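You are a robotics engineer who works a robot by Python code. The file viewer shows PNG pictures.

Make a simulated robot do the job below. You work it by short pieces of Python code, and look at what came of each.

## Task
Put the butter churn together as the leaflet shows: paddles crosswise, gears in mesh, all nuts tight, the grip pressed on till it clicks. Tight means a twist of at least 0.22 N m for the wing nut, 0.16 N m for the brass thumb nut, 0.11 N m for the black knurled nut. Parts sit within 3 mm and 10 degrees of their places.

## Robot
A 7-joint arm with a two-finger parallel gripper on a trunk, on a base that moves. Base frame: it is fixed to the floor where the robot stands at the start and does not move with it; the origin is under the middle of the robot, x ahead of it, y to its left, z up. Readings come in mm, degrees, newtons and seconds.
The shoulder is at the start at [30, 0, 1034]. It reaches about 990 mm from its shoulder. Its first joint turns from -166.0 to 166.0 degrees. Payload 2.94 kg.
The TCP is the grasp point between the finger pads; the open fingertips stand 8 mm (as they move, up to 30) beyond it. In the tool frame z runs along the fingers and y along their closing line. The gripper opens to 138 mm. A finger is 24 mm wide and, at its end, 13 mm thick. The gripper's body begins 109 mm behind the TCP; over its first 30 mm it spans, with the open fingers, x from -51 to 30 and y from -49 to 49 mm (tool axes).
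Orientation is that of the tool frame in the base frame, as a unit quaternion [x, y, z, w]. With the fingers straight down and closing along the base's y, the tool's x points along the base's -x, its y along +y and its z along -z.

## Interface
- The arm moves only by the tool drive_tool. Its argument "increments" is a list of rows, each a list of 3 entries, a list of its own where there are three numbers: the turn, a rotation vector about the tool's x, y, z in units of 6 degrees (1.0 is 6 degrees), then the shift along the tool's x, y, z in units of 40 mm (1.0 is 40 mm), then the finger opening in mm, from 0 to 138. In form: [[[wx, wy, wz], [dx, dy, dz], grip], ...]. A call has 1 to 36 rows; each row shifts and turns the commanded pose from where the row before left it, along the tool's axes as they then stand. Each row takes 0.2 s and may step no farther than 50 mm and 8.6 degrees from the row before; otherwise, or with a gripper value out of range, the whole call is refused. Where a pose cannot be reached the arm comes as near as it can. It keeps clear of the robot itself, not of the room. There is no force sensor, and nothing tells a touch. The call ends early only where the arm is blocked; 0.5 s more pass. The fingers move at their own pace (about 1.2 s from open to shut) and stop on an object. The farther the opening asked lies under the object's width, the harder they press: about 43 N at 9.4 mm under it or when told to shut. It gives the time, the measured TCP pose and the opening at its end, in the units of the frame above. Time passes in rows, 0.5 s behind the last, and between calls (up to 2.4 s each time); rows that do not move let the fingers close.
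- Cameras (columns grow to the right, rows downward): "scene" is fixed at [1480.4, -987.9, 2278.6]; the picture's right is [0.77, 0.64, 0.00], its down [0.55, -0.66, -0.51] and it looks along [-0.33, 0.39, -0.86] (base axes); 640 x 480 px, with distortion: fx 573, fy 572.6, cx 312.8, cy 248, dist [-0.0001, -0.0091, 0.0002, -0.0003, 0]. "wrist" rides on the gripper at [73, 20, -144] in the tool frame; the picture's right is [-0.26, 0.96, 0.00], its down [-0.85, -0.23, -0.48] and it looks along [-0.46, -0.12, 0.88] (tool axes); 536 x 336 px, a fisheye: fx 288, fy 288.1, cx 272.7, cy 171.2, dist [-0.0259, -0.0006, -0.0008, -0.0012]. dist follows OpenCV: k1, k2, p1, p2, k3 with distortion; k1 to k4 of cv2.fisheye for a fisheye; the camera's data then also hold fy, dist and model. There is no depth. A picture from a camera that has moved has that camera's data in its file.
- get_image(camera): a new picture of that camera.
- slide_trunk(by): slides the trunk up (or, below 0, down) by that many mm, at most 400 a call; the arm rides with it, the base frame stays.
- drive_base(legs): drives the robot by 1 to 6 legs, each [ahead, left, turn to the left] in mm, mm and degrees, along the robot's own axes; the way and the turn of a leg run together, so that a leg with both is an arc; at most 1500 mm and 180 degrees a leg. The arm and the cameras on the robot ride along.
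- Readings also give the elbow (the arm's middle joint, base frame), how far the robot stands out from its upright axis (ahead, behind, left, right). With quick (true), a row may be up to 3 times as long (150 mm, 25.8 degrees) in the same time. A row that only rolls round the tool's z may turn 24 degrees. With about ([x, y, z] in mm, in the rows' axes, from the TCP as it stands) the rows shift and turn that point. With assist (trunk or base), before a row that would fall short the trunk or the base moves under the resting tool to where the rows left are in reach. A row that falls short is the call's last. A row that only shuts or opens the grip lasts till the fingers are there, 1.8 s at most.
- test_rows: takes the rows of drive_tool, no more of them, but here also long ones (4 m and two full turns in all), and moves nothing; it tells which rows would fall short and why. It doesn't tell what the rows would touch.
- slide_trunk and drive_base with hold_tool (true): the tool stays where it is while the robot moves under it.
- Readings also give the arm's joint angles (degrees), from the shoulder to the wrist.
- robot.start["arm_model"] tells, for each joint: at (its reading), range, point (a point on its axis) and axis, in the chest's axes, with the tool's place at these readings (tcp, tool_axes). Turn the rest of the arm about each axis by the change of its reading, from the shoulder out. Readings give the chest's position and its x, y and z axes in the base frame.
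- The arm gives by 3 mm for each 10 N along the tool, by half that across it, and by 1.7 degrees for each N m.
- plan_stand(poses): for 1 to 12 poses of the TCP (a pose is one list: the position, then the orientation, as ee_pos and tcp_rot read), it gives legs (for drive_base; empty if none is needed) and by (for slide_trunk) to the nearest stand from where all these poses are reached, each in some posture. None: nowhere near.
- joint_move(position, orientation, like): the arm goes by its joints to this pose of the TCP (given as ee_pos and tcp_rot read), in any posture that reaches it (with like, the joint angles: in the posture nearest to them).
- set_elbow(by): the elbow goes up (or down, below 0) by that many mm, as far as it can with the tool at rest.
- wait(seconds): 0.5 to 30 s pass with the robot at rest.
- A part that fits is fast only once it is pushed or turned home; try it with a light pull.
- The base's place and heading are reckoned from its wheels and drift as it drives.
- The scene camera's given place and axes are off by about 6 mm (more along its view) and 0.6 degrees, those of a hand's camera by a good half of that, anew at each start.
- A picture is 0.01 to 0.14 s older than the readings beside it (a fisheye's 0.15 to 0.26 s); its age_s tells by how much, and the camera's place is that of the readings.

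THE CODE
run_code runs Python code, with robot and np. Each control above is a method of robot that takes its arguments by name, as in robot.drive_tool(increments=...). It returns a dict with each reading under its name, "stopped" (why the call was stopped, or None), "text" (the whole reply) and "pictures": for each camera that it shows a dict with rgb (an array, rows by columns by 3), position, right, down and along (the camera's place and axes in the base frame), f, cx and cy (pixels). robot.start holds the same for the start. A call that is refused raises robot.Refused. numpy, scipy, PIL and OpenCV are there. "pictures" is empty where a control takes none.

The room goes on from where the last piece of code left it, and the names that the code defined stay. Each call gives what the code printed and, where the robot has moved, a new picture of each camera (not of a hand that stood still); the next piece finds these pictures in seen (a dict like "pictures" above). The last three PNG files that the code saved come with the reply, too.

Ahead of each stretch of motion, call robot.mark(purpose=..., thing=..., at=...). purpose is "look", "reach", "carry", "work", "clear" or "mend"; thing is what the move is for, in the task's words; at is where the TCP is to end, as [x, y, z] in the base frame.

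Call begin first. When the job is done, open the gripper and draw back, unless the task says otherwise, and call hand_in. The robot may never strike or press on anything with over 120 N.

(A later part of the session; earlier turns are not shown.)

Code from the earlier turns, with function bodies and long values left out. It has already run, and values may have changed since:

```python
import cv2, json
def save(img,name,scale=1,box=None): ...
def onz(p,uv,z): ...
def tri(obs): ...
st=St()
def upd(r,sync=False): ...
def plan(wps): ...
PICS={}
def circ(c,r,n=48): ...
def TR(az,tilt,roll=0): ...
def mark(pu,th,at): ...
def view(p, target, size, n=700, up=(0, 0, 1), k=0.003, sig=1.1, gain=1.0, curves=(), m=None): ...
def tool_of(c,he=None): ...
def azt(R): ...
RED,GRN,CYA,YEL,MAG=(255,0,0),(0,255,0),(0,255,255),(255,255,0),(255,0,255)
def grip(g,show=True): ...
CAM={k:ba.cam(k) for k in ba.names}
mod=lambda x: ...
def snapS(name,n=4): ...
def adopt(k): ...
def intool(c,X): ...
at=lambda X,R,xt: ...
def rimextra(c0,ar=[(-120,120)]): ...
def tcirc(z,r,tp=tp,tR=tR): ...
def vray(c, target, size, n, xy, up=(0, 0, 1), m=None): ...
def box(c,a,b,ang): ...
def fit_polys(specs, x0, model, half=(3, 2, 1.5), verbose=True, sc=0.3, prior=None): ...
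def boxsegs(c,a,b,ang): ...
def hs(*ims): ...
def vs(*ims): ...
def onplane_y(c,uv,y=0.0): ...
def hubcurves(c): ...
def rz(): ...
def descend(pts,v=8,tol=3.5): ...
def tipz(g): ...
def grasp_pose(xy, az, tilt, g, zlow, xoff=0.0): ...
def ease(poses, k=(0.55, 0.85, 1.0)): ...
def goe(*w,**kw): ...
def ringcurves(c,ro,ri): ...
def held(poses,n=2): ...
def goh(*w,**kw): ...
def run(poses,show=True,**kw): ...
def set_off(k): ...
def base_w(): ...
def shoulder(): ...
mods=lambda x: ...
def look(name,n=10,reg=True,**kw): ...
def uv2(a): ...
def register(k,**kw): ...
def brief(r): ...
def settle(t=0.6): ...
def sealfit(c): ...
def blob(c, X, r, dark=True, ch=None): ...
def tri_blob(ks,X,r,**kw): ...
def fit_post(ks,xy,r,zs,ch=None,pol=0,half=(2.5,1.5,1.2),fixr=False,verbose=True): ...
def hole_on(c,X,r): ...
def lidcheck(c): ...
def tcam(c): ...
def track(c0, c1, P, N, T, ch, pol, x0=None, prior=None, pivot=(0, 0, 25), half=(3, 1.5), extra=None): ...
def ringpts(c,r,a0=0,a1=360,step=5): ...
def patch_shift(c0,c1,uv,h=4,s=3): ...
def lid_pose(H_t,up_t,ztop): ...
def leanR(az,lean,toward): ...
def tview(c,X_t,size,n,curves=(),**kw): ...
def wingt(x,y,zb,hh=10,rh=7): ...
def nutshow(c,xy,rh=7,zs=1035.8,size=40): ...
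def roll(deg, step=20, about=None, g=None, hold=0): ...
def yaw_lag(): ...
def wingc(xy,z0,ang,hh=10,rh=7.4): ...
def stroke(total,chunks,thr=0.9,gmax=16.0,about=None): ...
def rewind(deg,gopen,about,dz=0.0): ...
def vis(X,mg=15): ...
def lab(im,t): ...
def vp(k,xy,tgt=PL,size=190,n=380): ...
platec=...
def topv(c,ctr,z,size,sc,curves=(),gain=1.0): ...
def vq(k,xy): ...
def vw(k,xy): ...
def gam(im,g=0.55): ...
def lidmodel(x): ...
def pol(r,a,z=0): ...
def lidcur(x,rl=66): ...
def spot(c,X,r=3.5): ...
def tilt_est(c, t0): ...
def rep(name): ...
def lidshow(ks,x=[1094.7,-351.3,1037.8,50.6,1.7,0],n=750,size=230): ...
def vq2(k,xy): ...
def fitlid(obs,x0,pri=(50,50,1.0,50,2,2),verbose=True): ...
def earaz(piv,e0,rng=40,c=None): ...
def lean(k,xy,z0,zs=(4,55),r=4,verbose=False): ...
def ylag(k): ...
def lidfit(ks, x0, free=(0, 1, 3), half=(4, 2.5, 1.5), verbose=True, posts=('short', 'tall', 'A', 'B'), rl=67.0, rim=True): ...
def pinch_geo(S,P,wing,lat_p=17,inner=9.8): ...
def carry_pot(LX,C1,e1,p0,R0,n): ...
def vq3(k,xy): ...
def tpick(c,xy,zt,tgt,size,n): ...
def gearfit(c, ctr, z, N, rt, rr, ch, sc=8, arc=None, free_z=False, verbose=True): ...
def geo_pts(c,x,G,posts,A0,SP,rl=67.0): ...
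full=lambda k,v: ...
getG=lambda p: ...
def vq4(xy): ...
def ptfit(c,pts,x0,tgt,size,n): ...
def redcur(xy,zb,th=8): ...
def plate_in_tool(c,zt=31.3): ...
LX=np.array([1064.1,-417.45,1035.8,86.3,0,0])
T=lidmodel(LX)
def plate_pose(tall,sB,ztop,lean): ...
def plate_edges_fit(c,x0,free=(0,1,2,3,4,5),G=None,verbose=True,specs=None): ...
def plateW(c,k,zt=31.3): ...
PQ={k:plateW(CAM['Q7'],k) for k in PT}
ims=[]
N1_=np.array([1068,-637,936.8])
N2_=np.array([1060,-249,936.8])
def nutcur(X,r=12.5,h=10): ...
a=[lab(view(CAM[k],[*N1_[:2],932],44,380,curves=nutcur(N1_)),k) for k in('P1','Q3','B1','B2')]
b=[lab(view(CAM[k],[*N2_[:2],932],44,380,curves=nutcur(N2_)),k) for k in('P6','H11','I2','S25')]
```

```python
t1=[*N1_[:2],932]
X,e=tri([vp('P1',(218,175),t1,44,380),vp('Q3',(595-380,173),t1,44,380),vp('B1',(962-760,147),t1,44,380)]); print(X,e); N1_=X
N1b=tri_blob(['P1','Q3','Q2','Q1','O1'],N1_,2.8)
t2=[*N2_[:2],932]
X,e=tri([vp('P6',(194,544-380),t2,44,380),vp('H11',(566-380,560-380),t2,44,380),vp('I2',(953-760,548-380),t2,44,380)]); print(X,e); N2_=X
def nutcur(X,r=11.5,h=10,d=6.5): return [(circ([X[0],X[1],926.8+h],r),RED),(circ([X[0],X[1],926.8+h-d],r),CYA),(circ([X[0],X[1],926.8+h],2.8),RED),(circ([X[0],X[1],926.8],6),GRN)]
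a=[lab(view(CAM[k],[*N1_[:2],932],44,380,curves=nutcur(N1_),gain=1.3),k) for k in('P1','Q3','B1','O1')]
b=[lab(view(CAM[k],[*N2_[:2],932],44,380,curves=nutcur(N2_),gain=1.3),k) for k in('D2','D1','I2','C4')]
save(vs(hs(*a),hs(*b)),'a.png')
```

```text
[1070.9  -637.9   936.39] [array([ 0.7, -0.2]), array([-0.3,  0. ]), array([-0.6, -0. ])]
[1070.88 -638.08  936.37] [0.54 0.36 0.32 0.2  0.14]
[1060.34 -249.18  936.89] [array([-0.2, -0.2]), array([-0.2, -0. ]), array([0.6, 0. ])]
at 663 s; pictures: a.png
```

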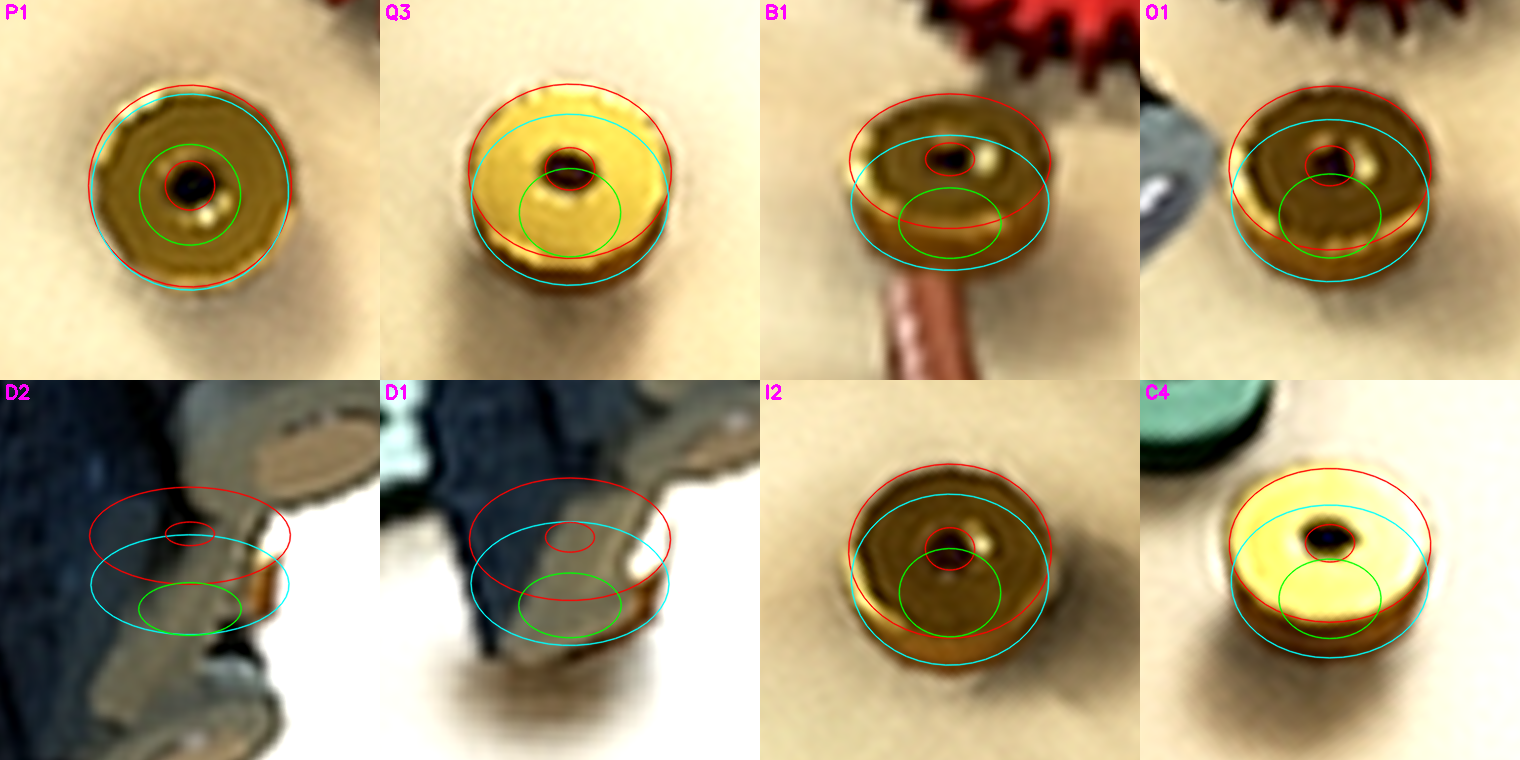

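```python
adopt('Q7'); p0=st.p.copy(); R0=st.R; NB=np.array([1070.9,-638.0])
mark('clear','grey plate',p0+[0,0,48])
run([(p0,R0,28)]+plan([dict(p=p0+[0,0,20],g=28,n=1),dict(p=p0+[-3,-4,50],g=28,n=1)]),show=False)
mark('reach','brass thumb nut',[*NB,959.3])
goe(dict(p=[1076,-440,1152],g=36,R=TR(141,0)),dict(p=[1074,-530,1135],g=36,R=TR(148,0)),dict(p=[1071,-622,1030],R=TR(158,0),g=36),dict(p=[*NB,977],R=TR(160,0),g=36)); settle(0.6); look('R1'); snapS('S26')
c=CAM['R1']; X=hole_on(c,N1b,2.8); print(X,intool(c,X))
save(hs(view(c,[*NB,932],60,600,curves=nutcur(X)),view(CAM['S26'],[1070,-420,1066],200,600,curves=platec(PQ))),'a.png')
```

```text
t 668.2 pos [1073.3 -636.7  971.9] err [ 2.4  1.3 -5.1] rot err [-0.13 -0.09  0.32] gap 35.9 J [63.8, 43.9, -0.1, 91.5, -0.1, 44.6, -138.3] stop None
R1 n 20 med px 0.16 tool [1071.57 -636.62  972.07] [160.2   -0.17   0.08] d [-0.02 -0.02 -0.28  0.26  0.26  0.27] sd [0.24 0.2  0.13 0.97 0.6  0.39] vs cmd 
   true - cmd [ 0.67  1.38 -4.93] [-0.13 -0.13  0.2 ]
[1069.95 -638.18  936.37] [-1.1   1.97 35.7 ]
at 679 s; pictures: scene, wrist, a.png
```

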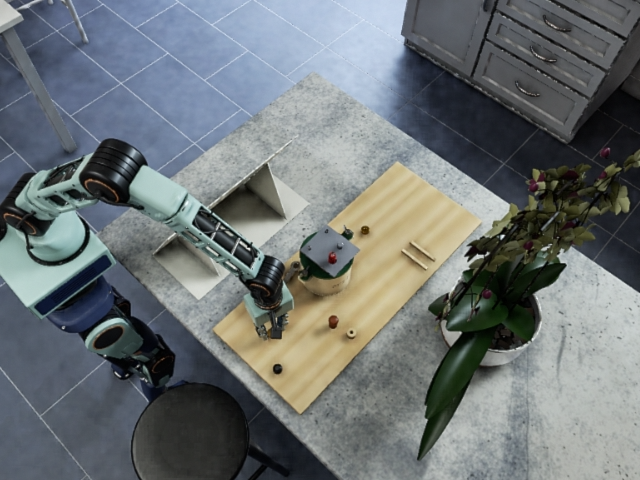

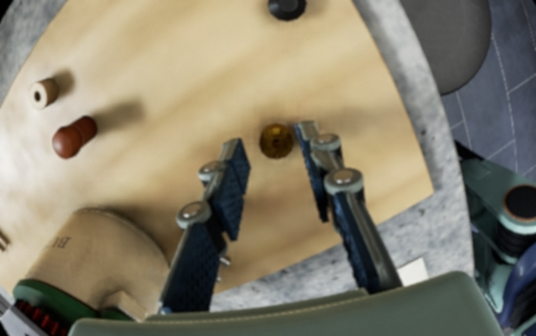

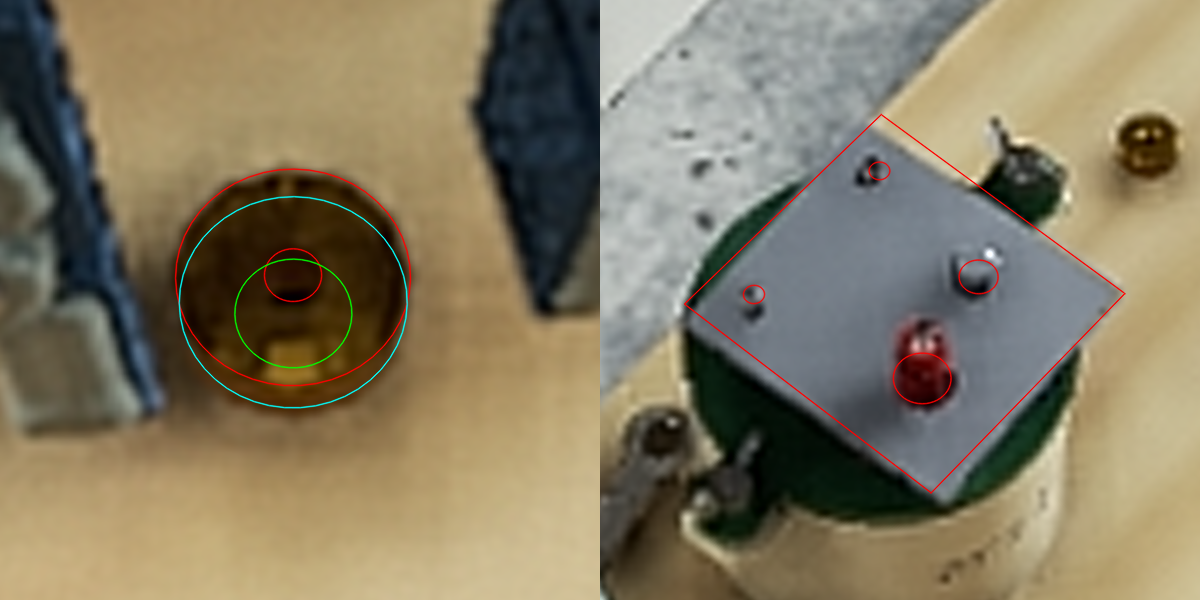

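```python
adopt('R1')
goe(dict(p=[1070.0,-638.2,959.3],R=TR(160,0),g=31,v=10)); grip(0); settle(0.5); look('R2')
c=CAM['R2']; tp_,tR_=tool_of(c); zt=tp_[2]-936.4
NUTt=np.array([0,0,zt])
def nutt(X,r=11.5): return [(circ(X,r),RED),(circ(X+[0,0,8],r),CYA),(circ(X,2.8),RED)]
save(tview(c,NUTt,50,800,gain=2.2,curves=nutt(NUTt)),'a.png'); print(zt)
```

```text
t 682.8 pos [1072.9 -639.9  959.3] err [ 2.9 -1.7  0. ] rot err [-0.11  0.02 -0.02] gap 31.0 J [63.9, 44.8, -0.2, 92.0, 0.0, 43.2, -138.0] stop None
t 683.9 pos [1073.  -639.9  959.5] err [ 3.  -1.7  0.2] rot err [-0.11  0.02 -0.02] gap 22.4 J [63.9, 44.8, -0.2, 92.0, 0.0, 43.3, -138.0] stop None
R2 n 11 med px 0.07 tool [1070.02 -638.54  960.07] [159.74   0.04   0.27] d [-0.05  0.18 -0.23 -1.12  1.38  1.37] sd [0.46 0.4  0.39 2.08 1.36 2.09] vs cmd 
   true - cmd [ 0.02 -0.34  0.77] [-0.24  0.13 -0.26]
23.66833859085102
at 690 s; pictures: scene, wrist, a.png
```

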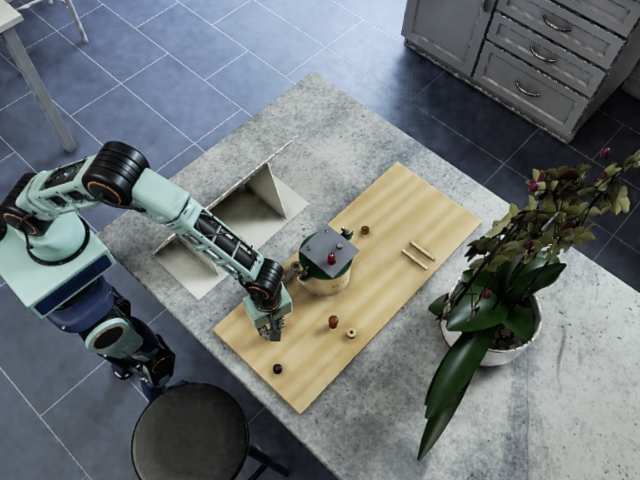

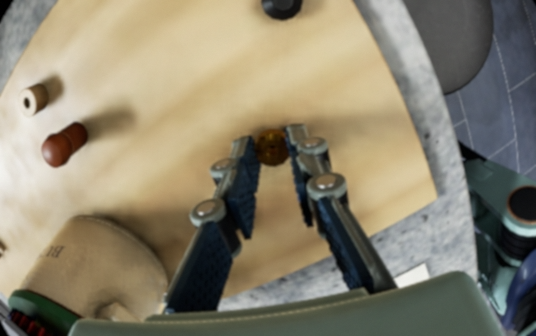

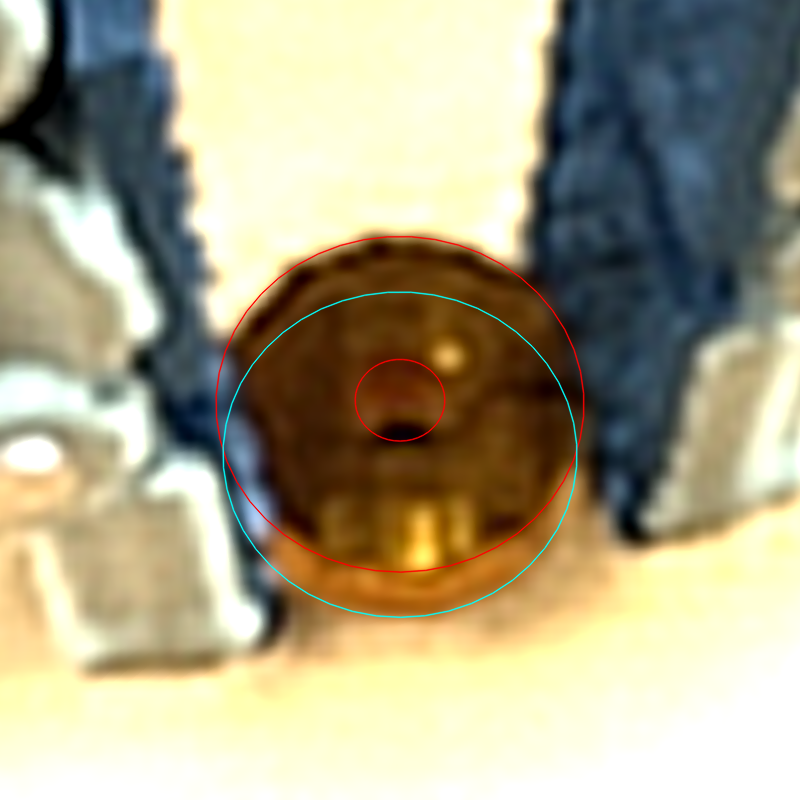

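```python
adopt('R2'); NUTt=np.array([0,0,23.4]); SB=np.array([1031.0,-450.3])
mark('carry','brass thumb nut',[*SB,1104])
goe(dict(p=st.p+[0,0,20],n=1),dict(p=[1062,-600,1085],R=TR(180,0)),dict(p=[1042,-505,1148],R=TR(198,0)),dict(p=[*SB,1141],R=TR(204,0),v=35)); settle(0.8); look('R3')
c=CAM['R3']; save(view(c,[1055,-425,1068],150,1000,curves=[(circ([*SB,1078.5],2.6),CYA),(circ([*SB,1068],4),RED)]),'a.png')
```

```text
t 692.9 pos [1030.9 -453.8 1144.3] err [-0.1 -3.5  3.3] rot err [0.45 0.09 0.26] gap 22.4 J [53.4, 40.7, 12.9, 66.9, -8.4, 73.2, -159.5] stop None
R3 n 2020 med px 0.13 tool [1031.62 -453.18 1144.97] [-156.03   -0.02   -0.28] d [-0.1   0.09 -0.17  1.31  0.44  0.53] sd [0.02 0.02 0.01 0.15 0.14 0.21] vs cmd 
   true - cmd [ 0.62 -2.88  3.97] [ 0.27  0.1  -0.03]
at 699 s; pictures: scene, wrist, a.png
```

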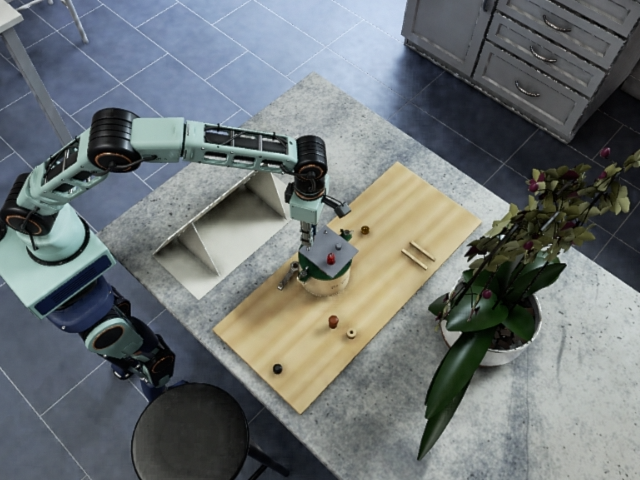

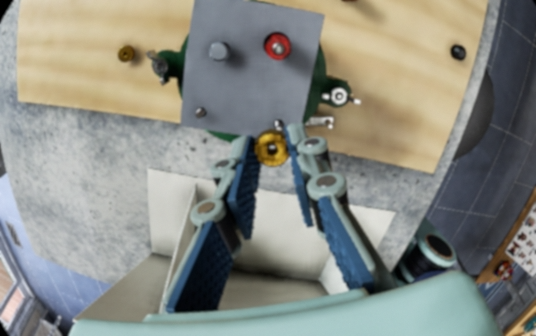

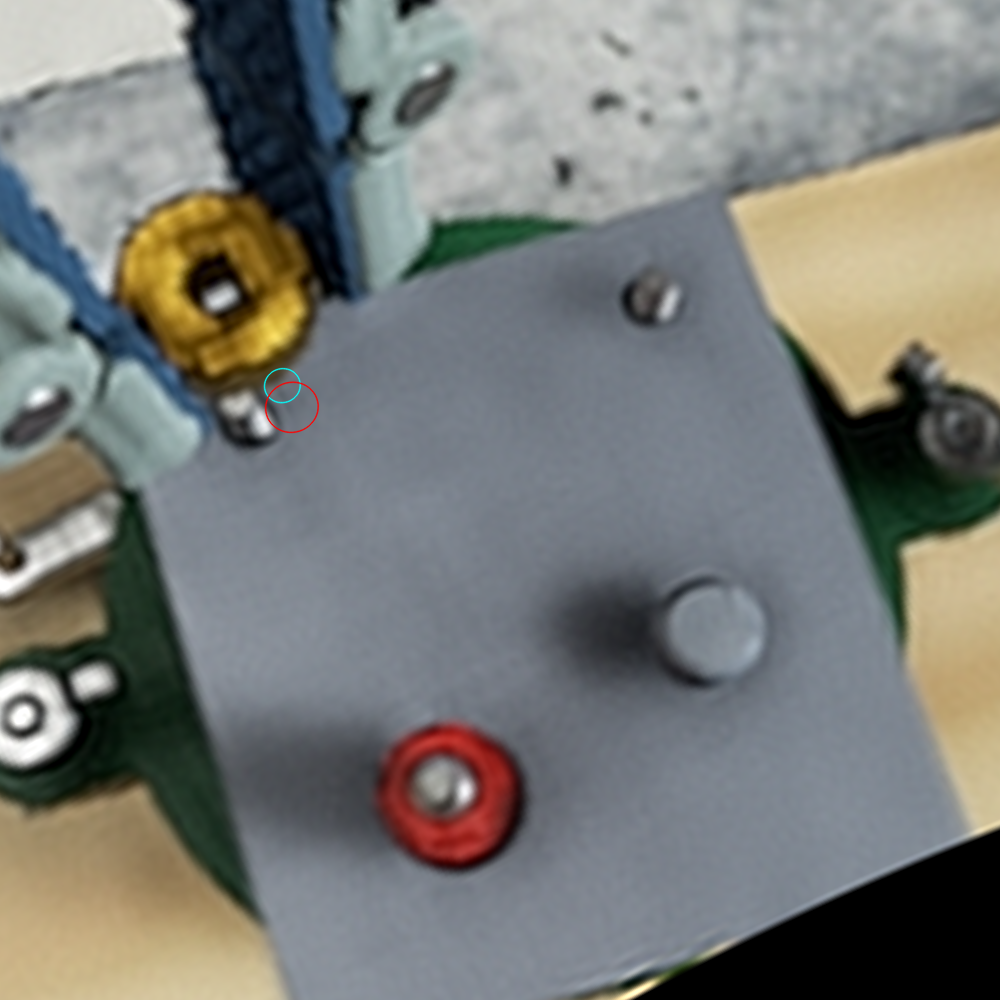

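```python
c=CAM['R3']
save(hs(tview(CAM['R2'],NUTt+[3,0,0],50,700,gain=2.0,curves=nutt(NUTt)),tview(c,NUTt+[3,0,0],50,700,gain=1.2,curves=nutt(NUTt))),'a.png')
tg=[1055,-425,1068]
pk=lambda xy,z: onz(c,vray(c,tg,150,1000,xy),z)
print('B base',pk((247,418),1068),'A base',pk((654,297),1068),'tall',pk((438,782),1107),'knob',pk((716,629),1079),'n2',pk((22,717),1049.5),'n1',pk((963,432),1049.5))
Bq=pk((247,418),1068); Aq=pk((654,297),1068)
save(hs(view(c,Bq,24,600,gain=1.5,curves=[(circ(Bq,4),RED),(circ(Bq+[0,0,10.5],2.6),CYA)]),view(c,Aq,24,600,gain=1.5,curves=[(circ(Aq,4),RED),(circ(Aq+[0,0,10.5],2.6),CYA)])),'b.png')
```

```text
B base [1030.54 -457.22 1068.  ] A base [1032.1  -391.88 1068.  ] tall [1094.37 -446.09 1107.  ] knob [1084.96 -403.28 1079.  ] n2 [1059.78 -505.81 1049.5 ] n1 [1064.4  -347.74 1049.5 ]
at 699 s; pictures: a.png, b.png
```

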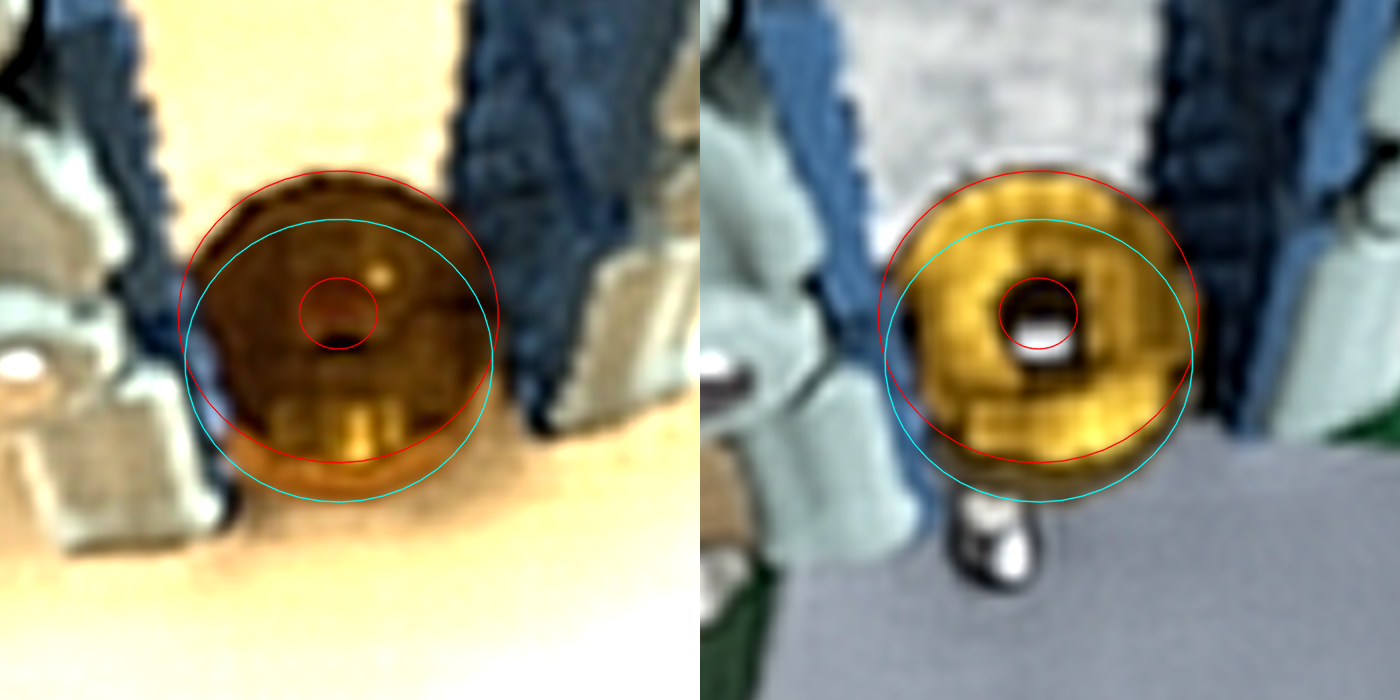

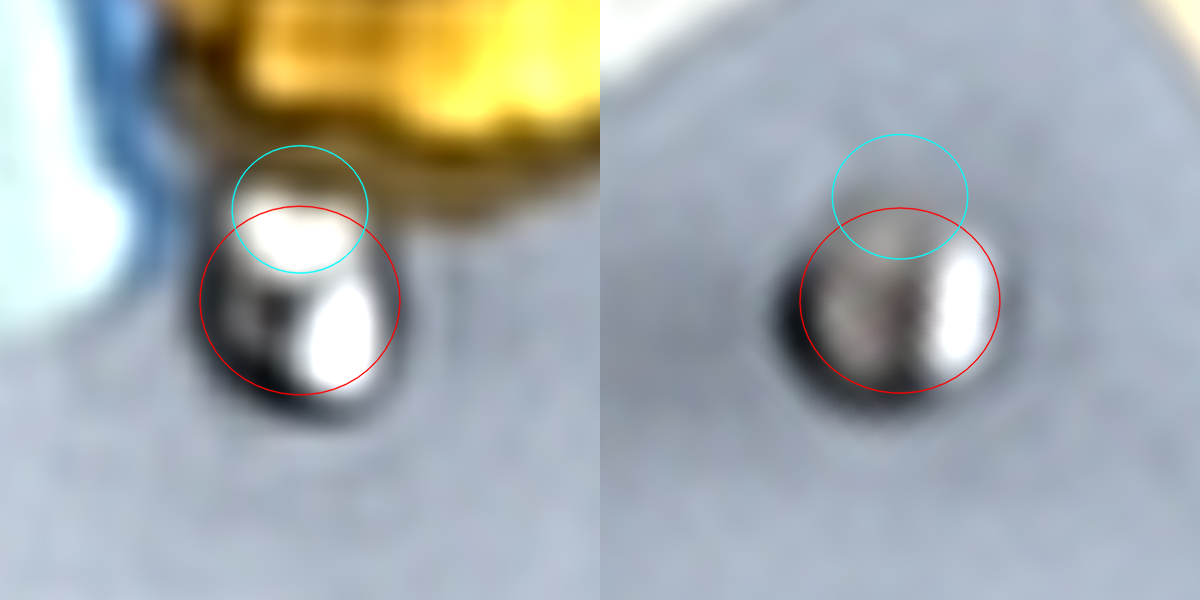

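```python
snapS('S27')
cur=[(circ([1064.1,-417.5,1036],67,120),RED),(circ([1064.1,-417.5,927],62,120),YEL)]
save(vs(hs(*[lab(view(CAM[k],[1064,-425,1010],230,600,curves=cur),k) for k in('S24','S25')]),hs(*[lab(view(CAM[k],[1064,-425,1010],230,600,curves=cur),k) for k in('S26','S27')])),'a.png')
```

```text
at 704 s; pictures: a.png
```

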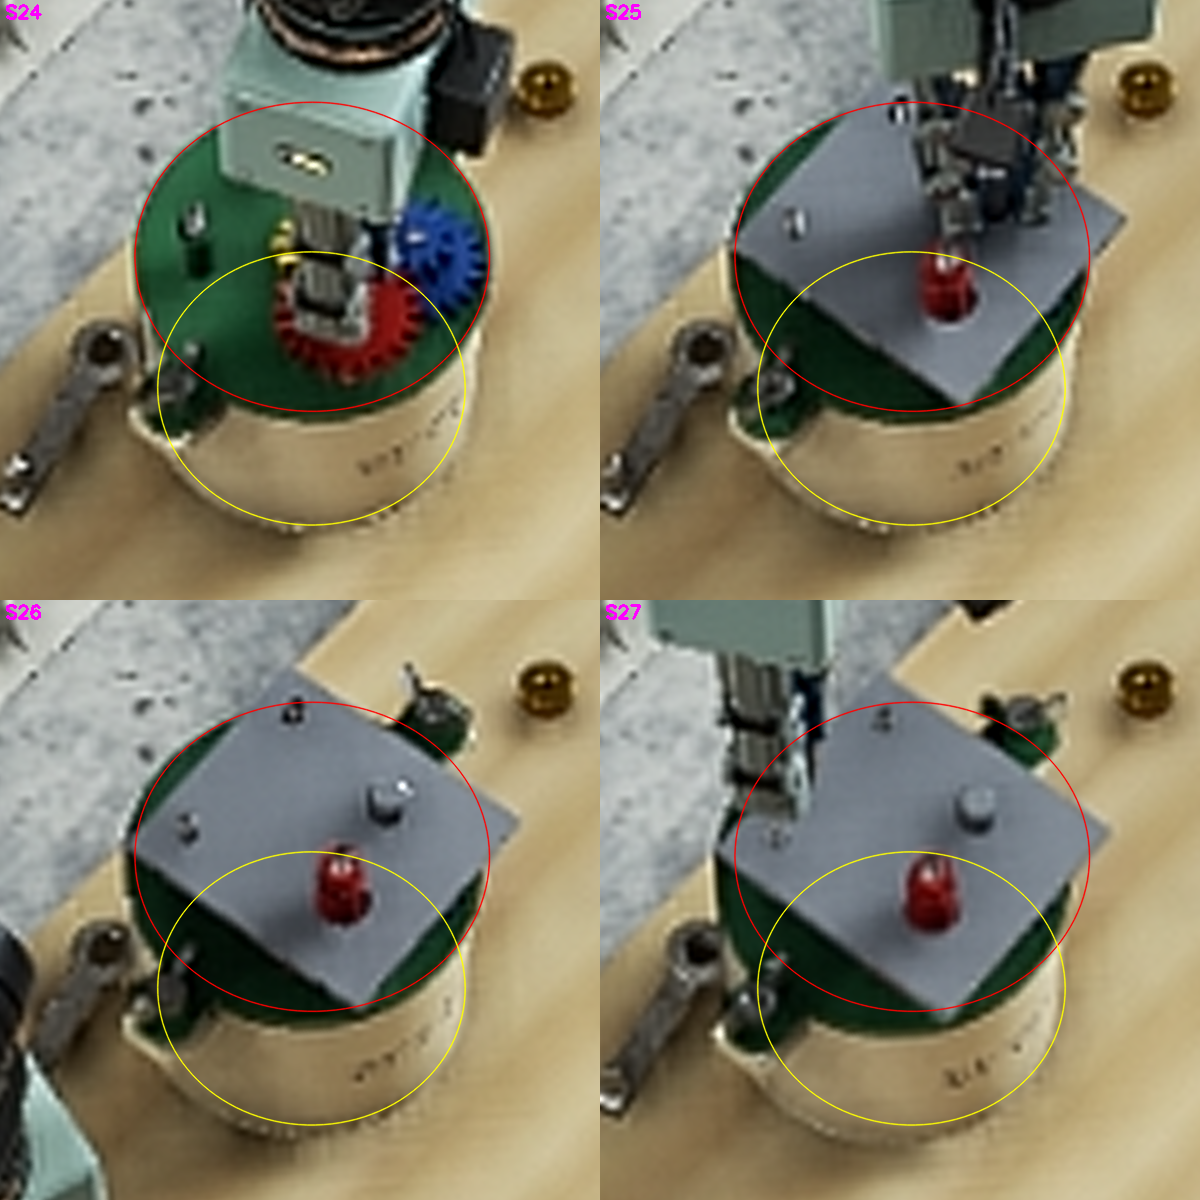

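```python
look('R3b'); settle(3); look('R3c'); snapS('S28')
ims=[]
for k,xy in (('P6',(1069.2,-338.1)),('R3',(1064.4,-347.7)),('R3b',(1064.4,-347.7)),('R3c',(1064.4,-347.7))):
    ims.append(lab(topv(CAM[k],xy,1052,64,6,gain=1.5),k))
im2=[]
for k,xy in (('P6',(1059.2,-496.8)),('R3',(1059.8,-505.8)),('R3b',(1059.8,-505.8)),('R3c',(1059.8,-505.8))):
    im2.append(lab(topv(CAM[k],xy,1052,64,6,gain=1.5),k))
im3=[lab(topv(CAM[k],(1066,-344),1052,64,6,gain=1.5),k) for k in('S22','S26','S27','S28')]
save(vs(hs(*ims),hs(*im2),hs(*im3)),'a.png')
print([ (k,PICS[k]['sd']) for k in ('R3','R3b','R3c','Q7','Q6')])
```

```text
R3b n 2019 med px 0.13 tool [1031.6  -453.18 1144.96] [-156.03   -0.02   -0.28] d [-0.1   0.08 -0.17  1.29  0.43  0.51] sd [0.02 0.02 0.01 0.15 0.14 0.21] vs cmd 
   true - cmd [ 0.6  -2.88  3.96] [ 0.27  0.1  -0.03]
R3c n 2020 med px 0.13 tool [1031.62 -453.18 1144.98] [-156.03   -0.02   -0.28] d [-0.1   0.09 -0.17  1.31  0.53  0.54] sd [0.02 0.02 0.01 0.15 0.14 0.21] vs cmd 
   true - cmd [ 0.62 -2.88  3.98] [ 0.26  0.1  -0.03]
[('R3', 6.420399188995361), ('R3b', 8.9244966506958), ('R3c', 6.9765191078186035), ('Q7', 4.681309700012207), ('Q6', 6.495212078094482)]
at 726 s; pictures: scene, wrist, a.png
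```

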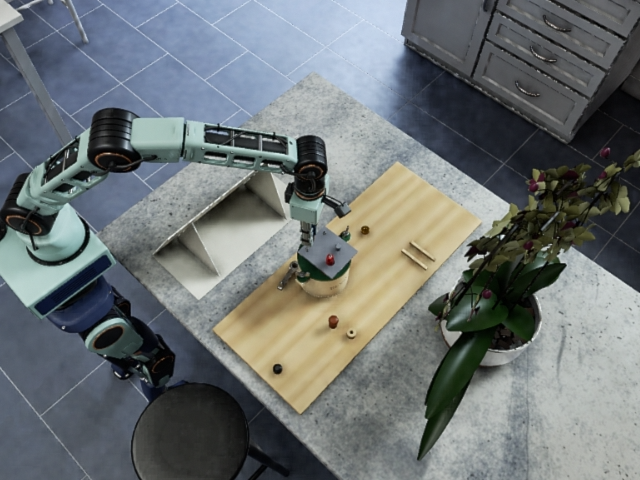

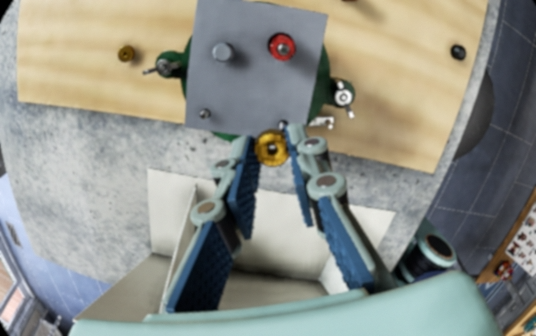

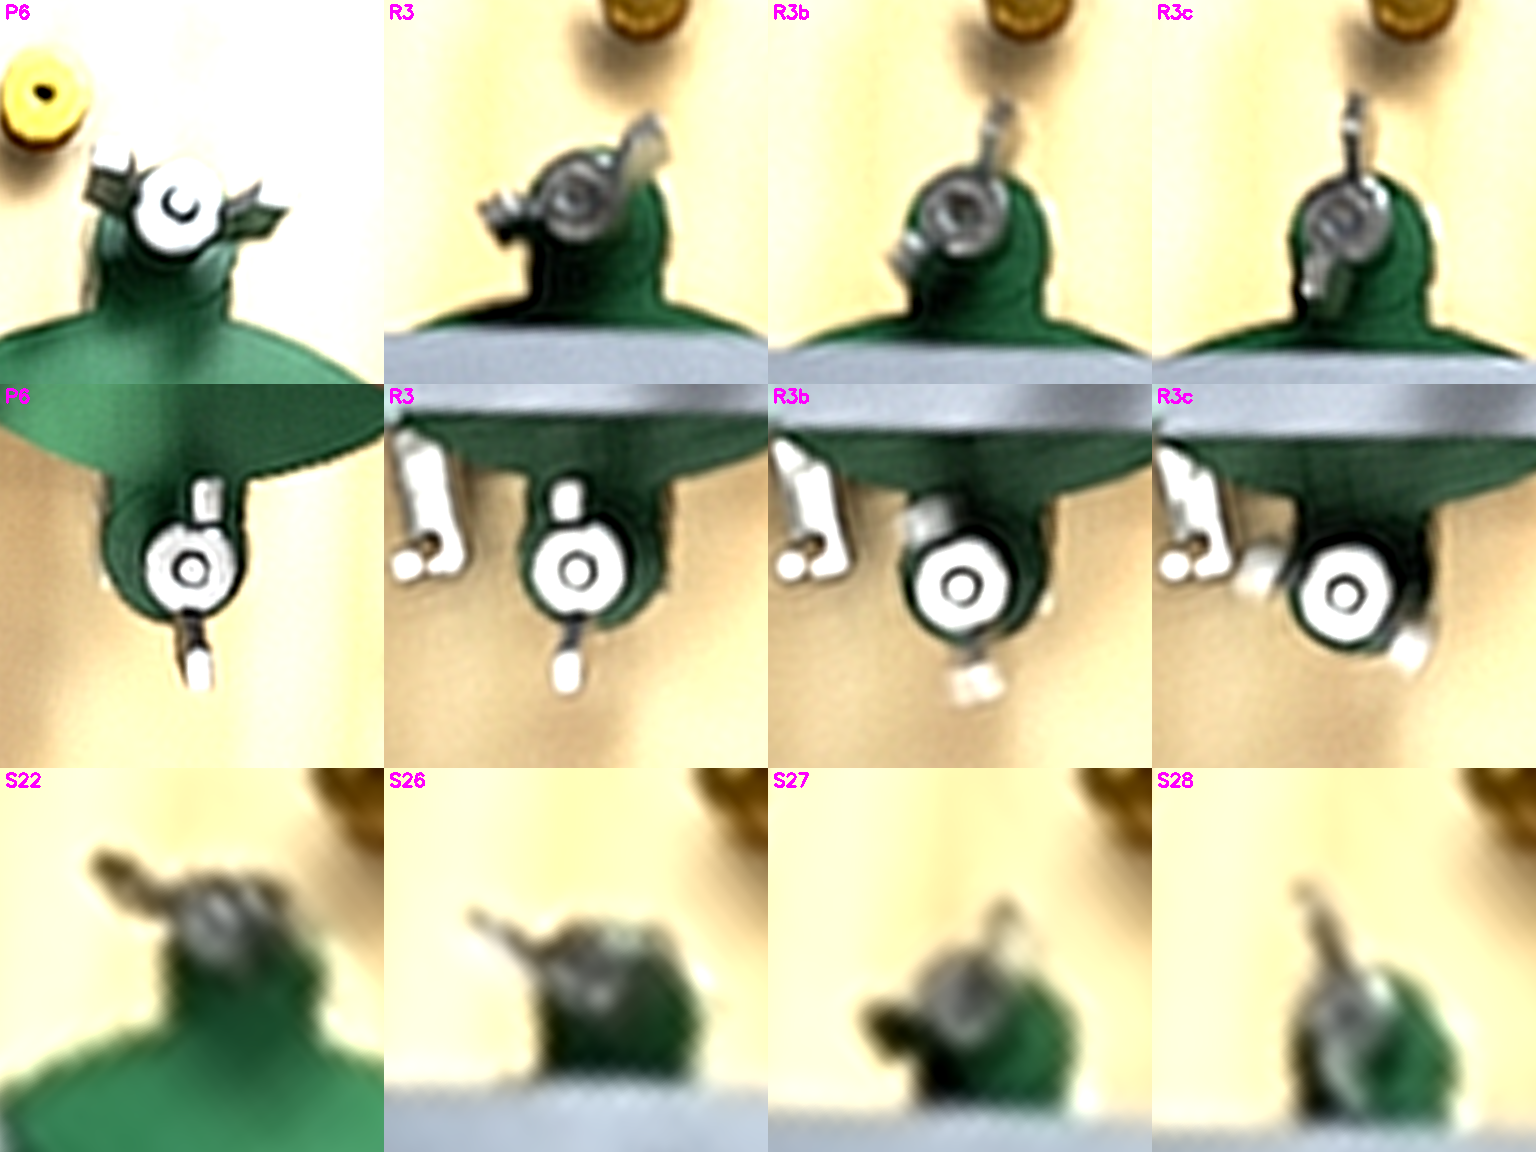

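```python
fr=[]; ts=[]
for i in range(6):
    r=robot.get_image(camera='wrist'); fr.append(r['pictures']['wrist']['rgb'].astype(np.float32)); ts.append(r.get('clock'))
print(ts)
def shift(a,b,box):
    x0,y0,x1,y1=box; A=cv2.GaussianBlur(a.mean(2),(0,0),0.8); B=cv2.GaussianBlur(b.mean(2),(0,0),0.8)
    W=np.array([[1,0,x0],[0,1,y0]],np.float32)
    _,W=cv2.findTransformECC(A[y0:y1,x0:x1].copy(),B,W,cv2.MOTION_TRANSLATION,(3,50,1e-5),None,1); return W[:,2]-[x0,y0]
bx=dict(tube=(265,30,300,65),knob=(208,37,238,67),studA=(193,102,217,126),corner=(312,4,338,28),cornA=(178,115,200,138),nut2=(116,44,138,66),fing=(305,165,350,200),n2=(337,90,351,104))
for k,b in bx.items():
    try: print(k,[np.round(shift(fr[0],f,b),2).tolist() for f in fr[1:]])
    except Exception as e: print(k,'fail')
ims=[cv2.resize(f[0:150,135:375].astype(np.uint8),None,fx=3,fy=3,interpolation=cv2.INTER_CUBIC) for f in fr]
save(vs(hs(*ims[:2]),hs(*ims[2:4]),hs(*ims[4:])),'a.png')
```

```text
[None, None, None, None, None, None]
tube [[-0.0, 0.01], [-0.0, -0.01], [-0.0, -0.01], [0.0, 0.01], [0.0, 0.01]]
knob [[0.01, 0.01], [-0.0, 0.02], [0.01, 0.0], [0.01, 0.02], [0.01, 0.01]]
studA [[0.03, 0.0], [0.03, 0.01], [0.03, -0.03], [-0.01, -0.01], [0.03, -0.03]]
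corner [[-0.02, -0.01], [-0.01, 0.0], [-0.01, -0.01], [-0.03, -0.0], [0.0, -0.0]]
cornA [[0.01, -0.01], [-0.01, -0.0], [0.0, 0.01], [-0.0, -0.02], [-0.02, -0.0]]
nut2 [[0.01, 0.01], [0.02, 0.02], [0.0, 0.01], [0.02, 0.02], [0.0, 0.01]]
fing [[0.01, 0.01], [0.01, -0.0], [0.01, 0.0], [0.01, 0.0], [-0.0, 0.01]]
n2 [[0.01, -0.01], [0.01, -0.0], [0.01, 0.0], [-0.0, 0.01], [0.01, 0.01]]
at 726 s; pictures: a.png
```

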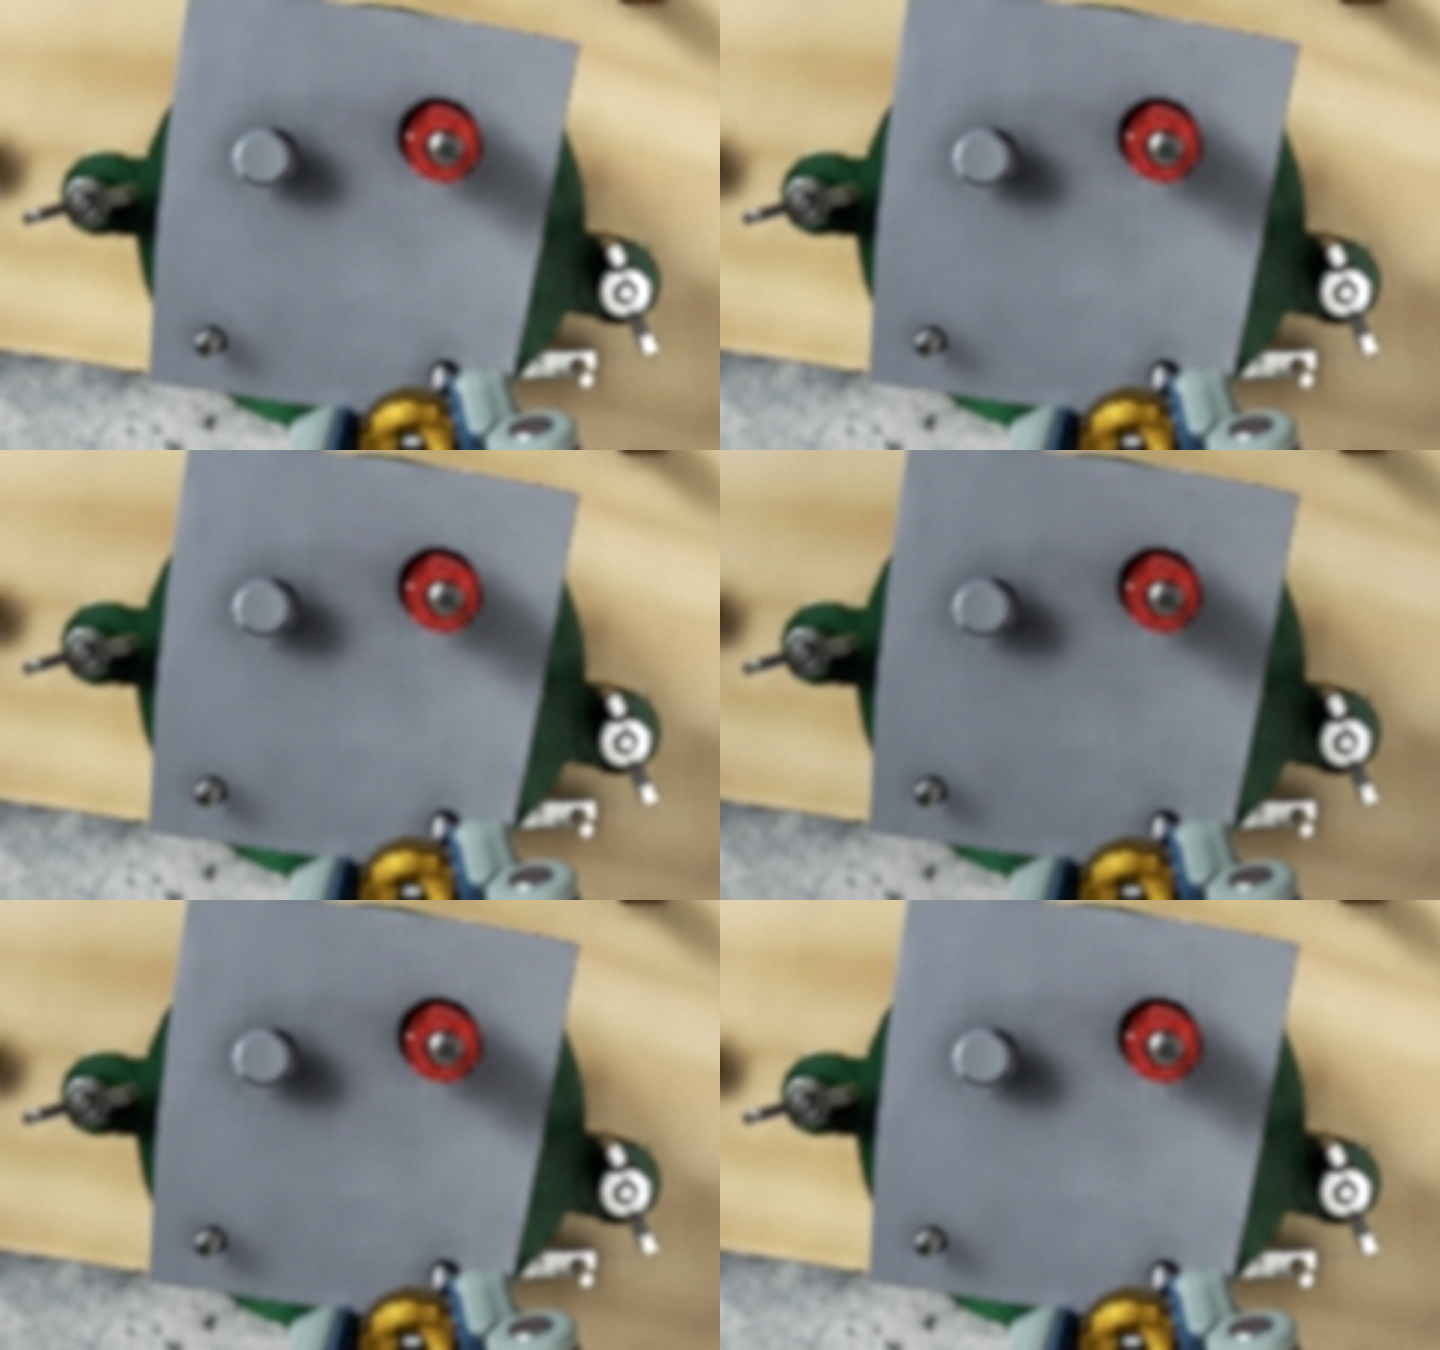

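```python
seq=[(726,fr[0])]
for i in range(4):
    r=robot.wait(seconds=2); upd(r); f=robot.get_image(camera='wrist')['pictures']['wrist']['rgb'].astype(np.float32); seq.append((r['clock'],f))
    print(r['clock'],{k:np.round(shift(fr[0],f,bx[k]),2).tolist() for k in('tube','knob','studA','corner','nut2')})
ims=[lab(np.hstack([cv2.resize(f[45:95,138:198].astype(np.uint8),None,fx=6,fy=6,interpolation=cv2.INTER_CUBIC),cv2.resize(f[72:122,315:375].astype(np.uint8),None,fx=6,fy=6,interpolation=cv2.INTER_CUBIC)]),str(t)) for t,f in seq]
save(vs(*ims),'a.png')
```

```text
727.6 {'tube': [-0.05, 0.08], 'knob': [-0.04, 0.27], 'studA': [0.11, 0.04], 'corner': [-0.11, 0.17], 'nut2': [0.03, 0.0]}
729.6 {'tube': [-0.04, 0.1], 'knob': [-0.05, 0.23], 'studA': [0.09, 0.04], 'corner': [-0.06, 0.14], 'nut2': [-0.01, 0.02]}
731.6 {'tube': [-0.08, 0.07], 'knob': [-0.06, 0.26], 'studA': [0.1, 0.04], 'corner': [-0.07, 0.13], 'nut2': [0.13, 0.03]}
733.6 {'tube': [-0.05, 0.11], 'knob': [-0.16, 0.25], 'studA': [0.07, 0.04], 'corner': [-0.07, 0.16], 'nut2': [0.01, -0.0]}
at 734 s; pictures: scene, wrist, a.png
```

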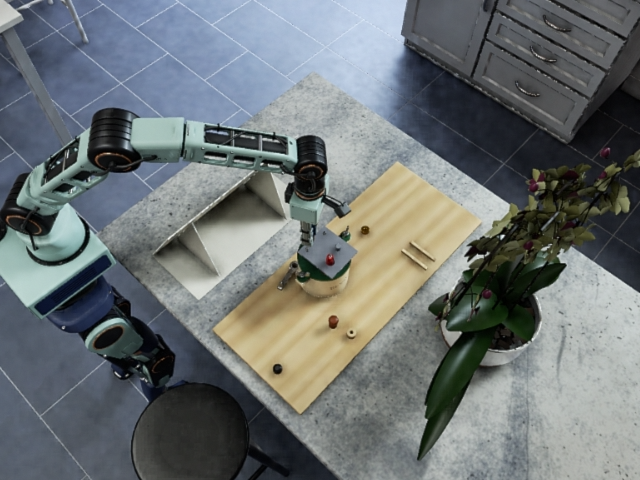

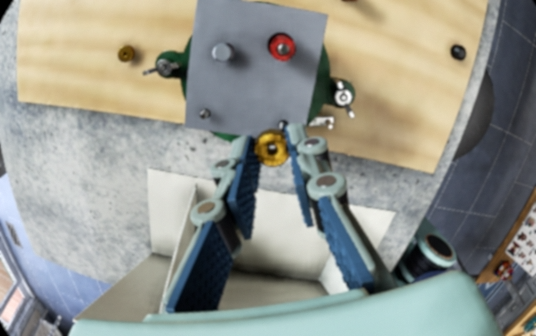

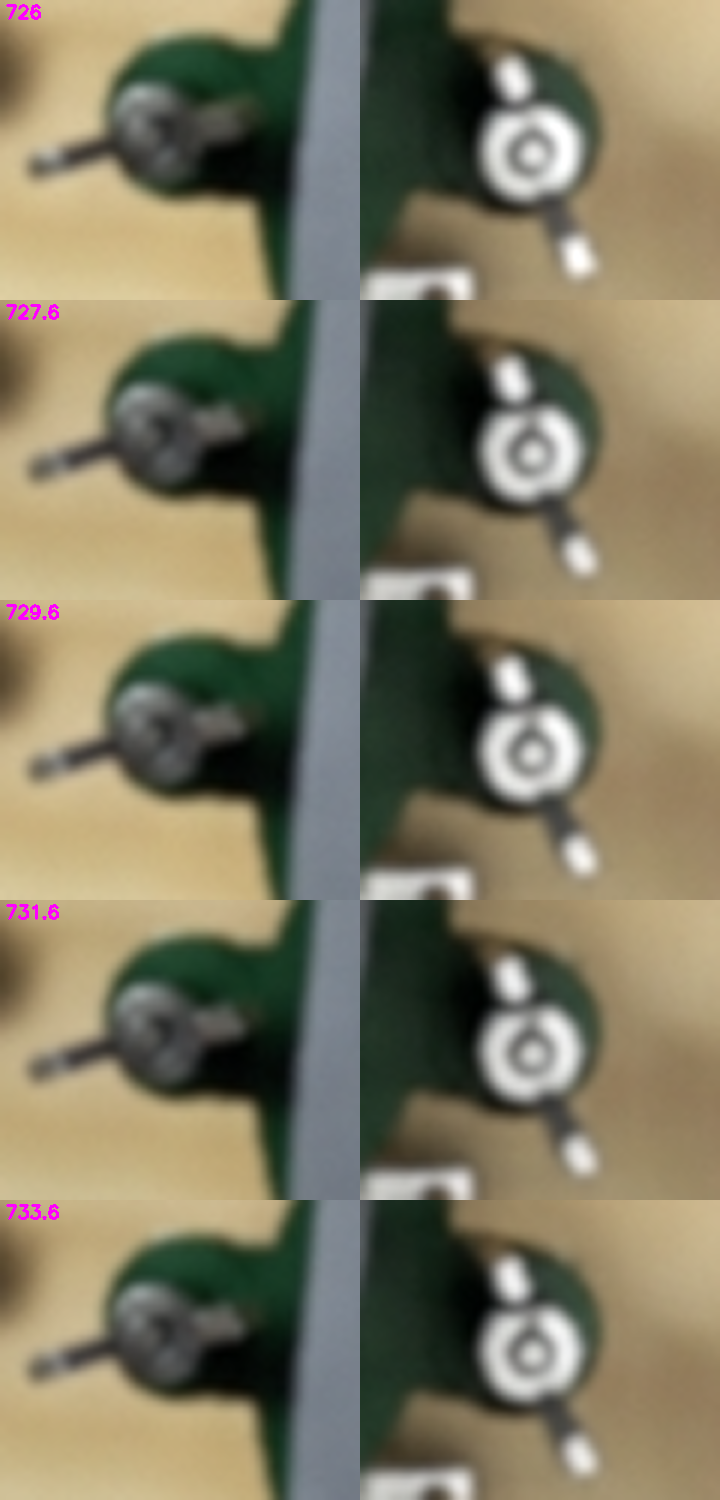

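```python
ks=['K11','K12','K13','K14','K15','K16','K17','K18','K19','K20','K21','K22','L1','L2','L3','L4','L5','L6','L7','L8']
ims=[lab(cv2.resize(CAM[k]['rgb'][0:260,110:430],None,fx=1.0,fy=1.0),k+' g%.0f'%PICS[k]['gap']) for k in ks]
save(vs(*[hs(*ims[i:i+5]) for i in range(0,20,5)]),'a.png')
for k in ks: 
    p,R=tool_of(CAM[k]); print(k,np.round(p,1),azt(R),PICS[k]['gap'],np.round(ylag(k),2))
```

```text
K11 [1042.1 -414.7 1069.4] [30.52  0.22 -0.04] 14.5 [ 0.26 -0.05  0.21]
K12 [1047.4 -411.4 1069.1] [-134.61   -0.3     0.5 ] 14.5 [ 0.04 -0.4   0.09]
K13 [1047.4 -411.4 1069.1] [-134.74   -0.27    0.53] 14.5 [ 0.   -0.41 -0.05]
K14 [1048.9 -482.6 1069.2] [-117.7    -0.72    0.22] 14.5 [0.54 0.07 0.05]
K15 [1050.1 -483.9 1069.1] [-142.7    -0.7    -0.01] 14.5 [0.42 0.04 2.05]
K16 [1047.1 -489.6 1073.1] [-144.74    0.38    0.4 ] 43.0 [-0.55  0.08 -0.06]
K17 [1047.1 -485.4 1068.9] [-144.45   -0.06   -0.1 ] 14.2 [0.12 0.01 0.29]
K18 [1047.8 -481.9 1068.3] [23.33  0.06  0.5 ] 13.7 [0.48 0.15 0.07]
K19 [1048.1 -482.2 1068.3] [21.21  0.    0.62] 14.6 [0.58 0.22 0.95]
K20 [1048.  -482.1 1068.3] [20.53  0.17  0.53] 14.6 [0.55 0.03 0.27]
K21 [1048.1 -481.8 1068.4] [-37.17  -0.27   0.62] 14.6 [ 0.66 -0.16  0.57]
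K22 [1047.5 -483.5 1068.5] [-49.6   -0.33   0.13] 14.0 [0.34 0.11 0.14]
L1 [1056.7 -453.3 1091.8] [-58.43   0.33  -0.01] 87.8 [-0.28 -0.17 -0.17]
L2 [1056.4 -453.5 1068. ] [-58.56  -0.16  -0.13] 70.6 [ 0.07  0.2  -0.06]
L3 [1056.5 -453.2 1068. ] [-58.7   -0.16  -0.09] 70.9 [ 0.08  0.16 -0.2 ]
L4 [1056.7 -453.1 1068. ] [-58.73  -0.17  -0.03] 70.9 [ 0.13  0.11 -0.23]
L5 [1035.1 -457.4 1068.3] [-0.33 -0.18  0.56] 70.6 [ 0.56  0.18 -0.7 ]
L6 [1036.8 -468.  1067.5] [12.7  -0.06  0.59] 70.6 [ 0.56  0.19 -0.32]
L7 [1061.5 -362.9 1093.1] [-51.24   0.24  -0.17] 88.1 [-0.29 -0.02  0.35]
L8 [1062.5 -363.7 1069.1] [-52.4    0.19  -0.22] 69.9 [-0.29  0.06 -0.74]
at 734 s; pictures: a.png
```

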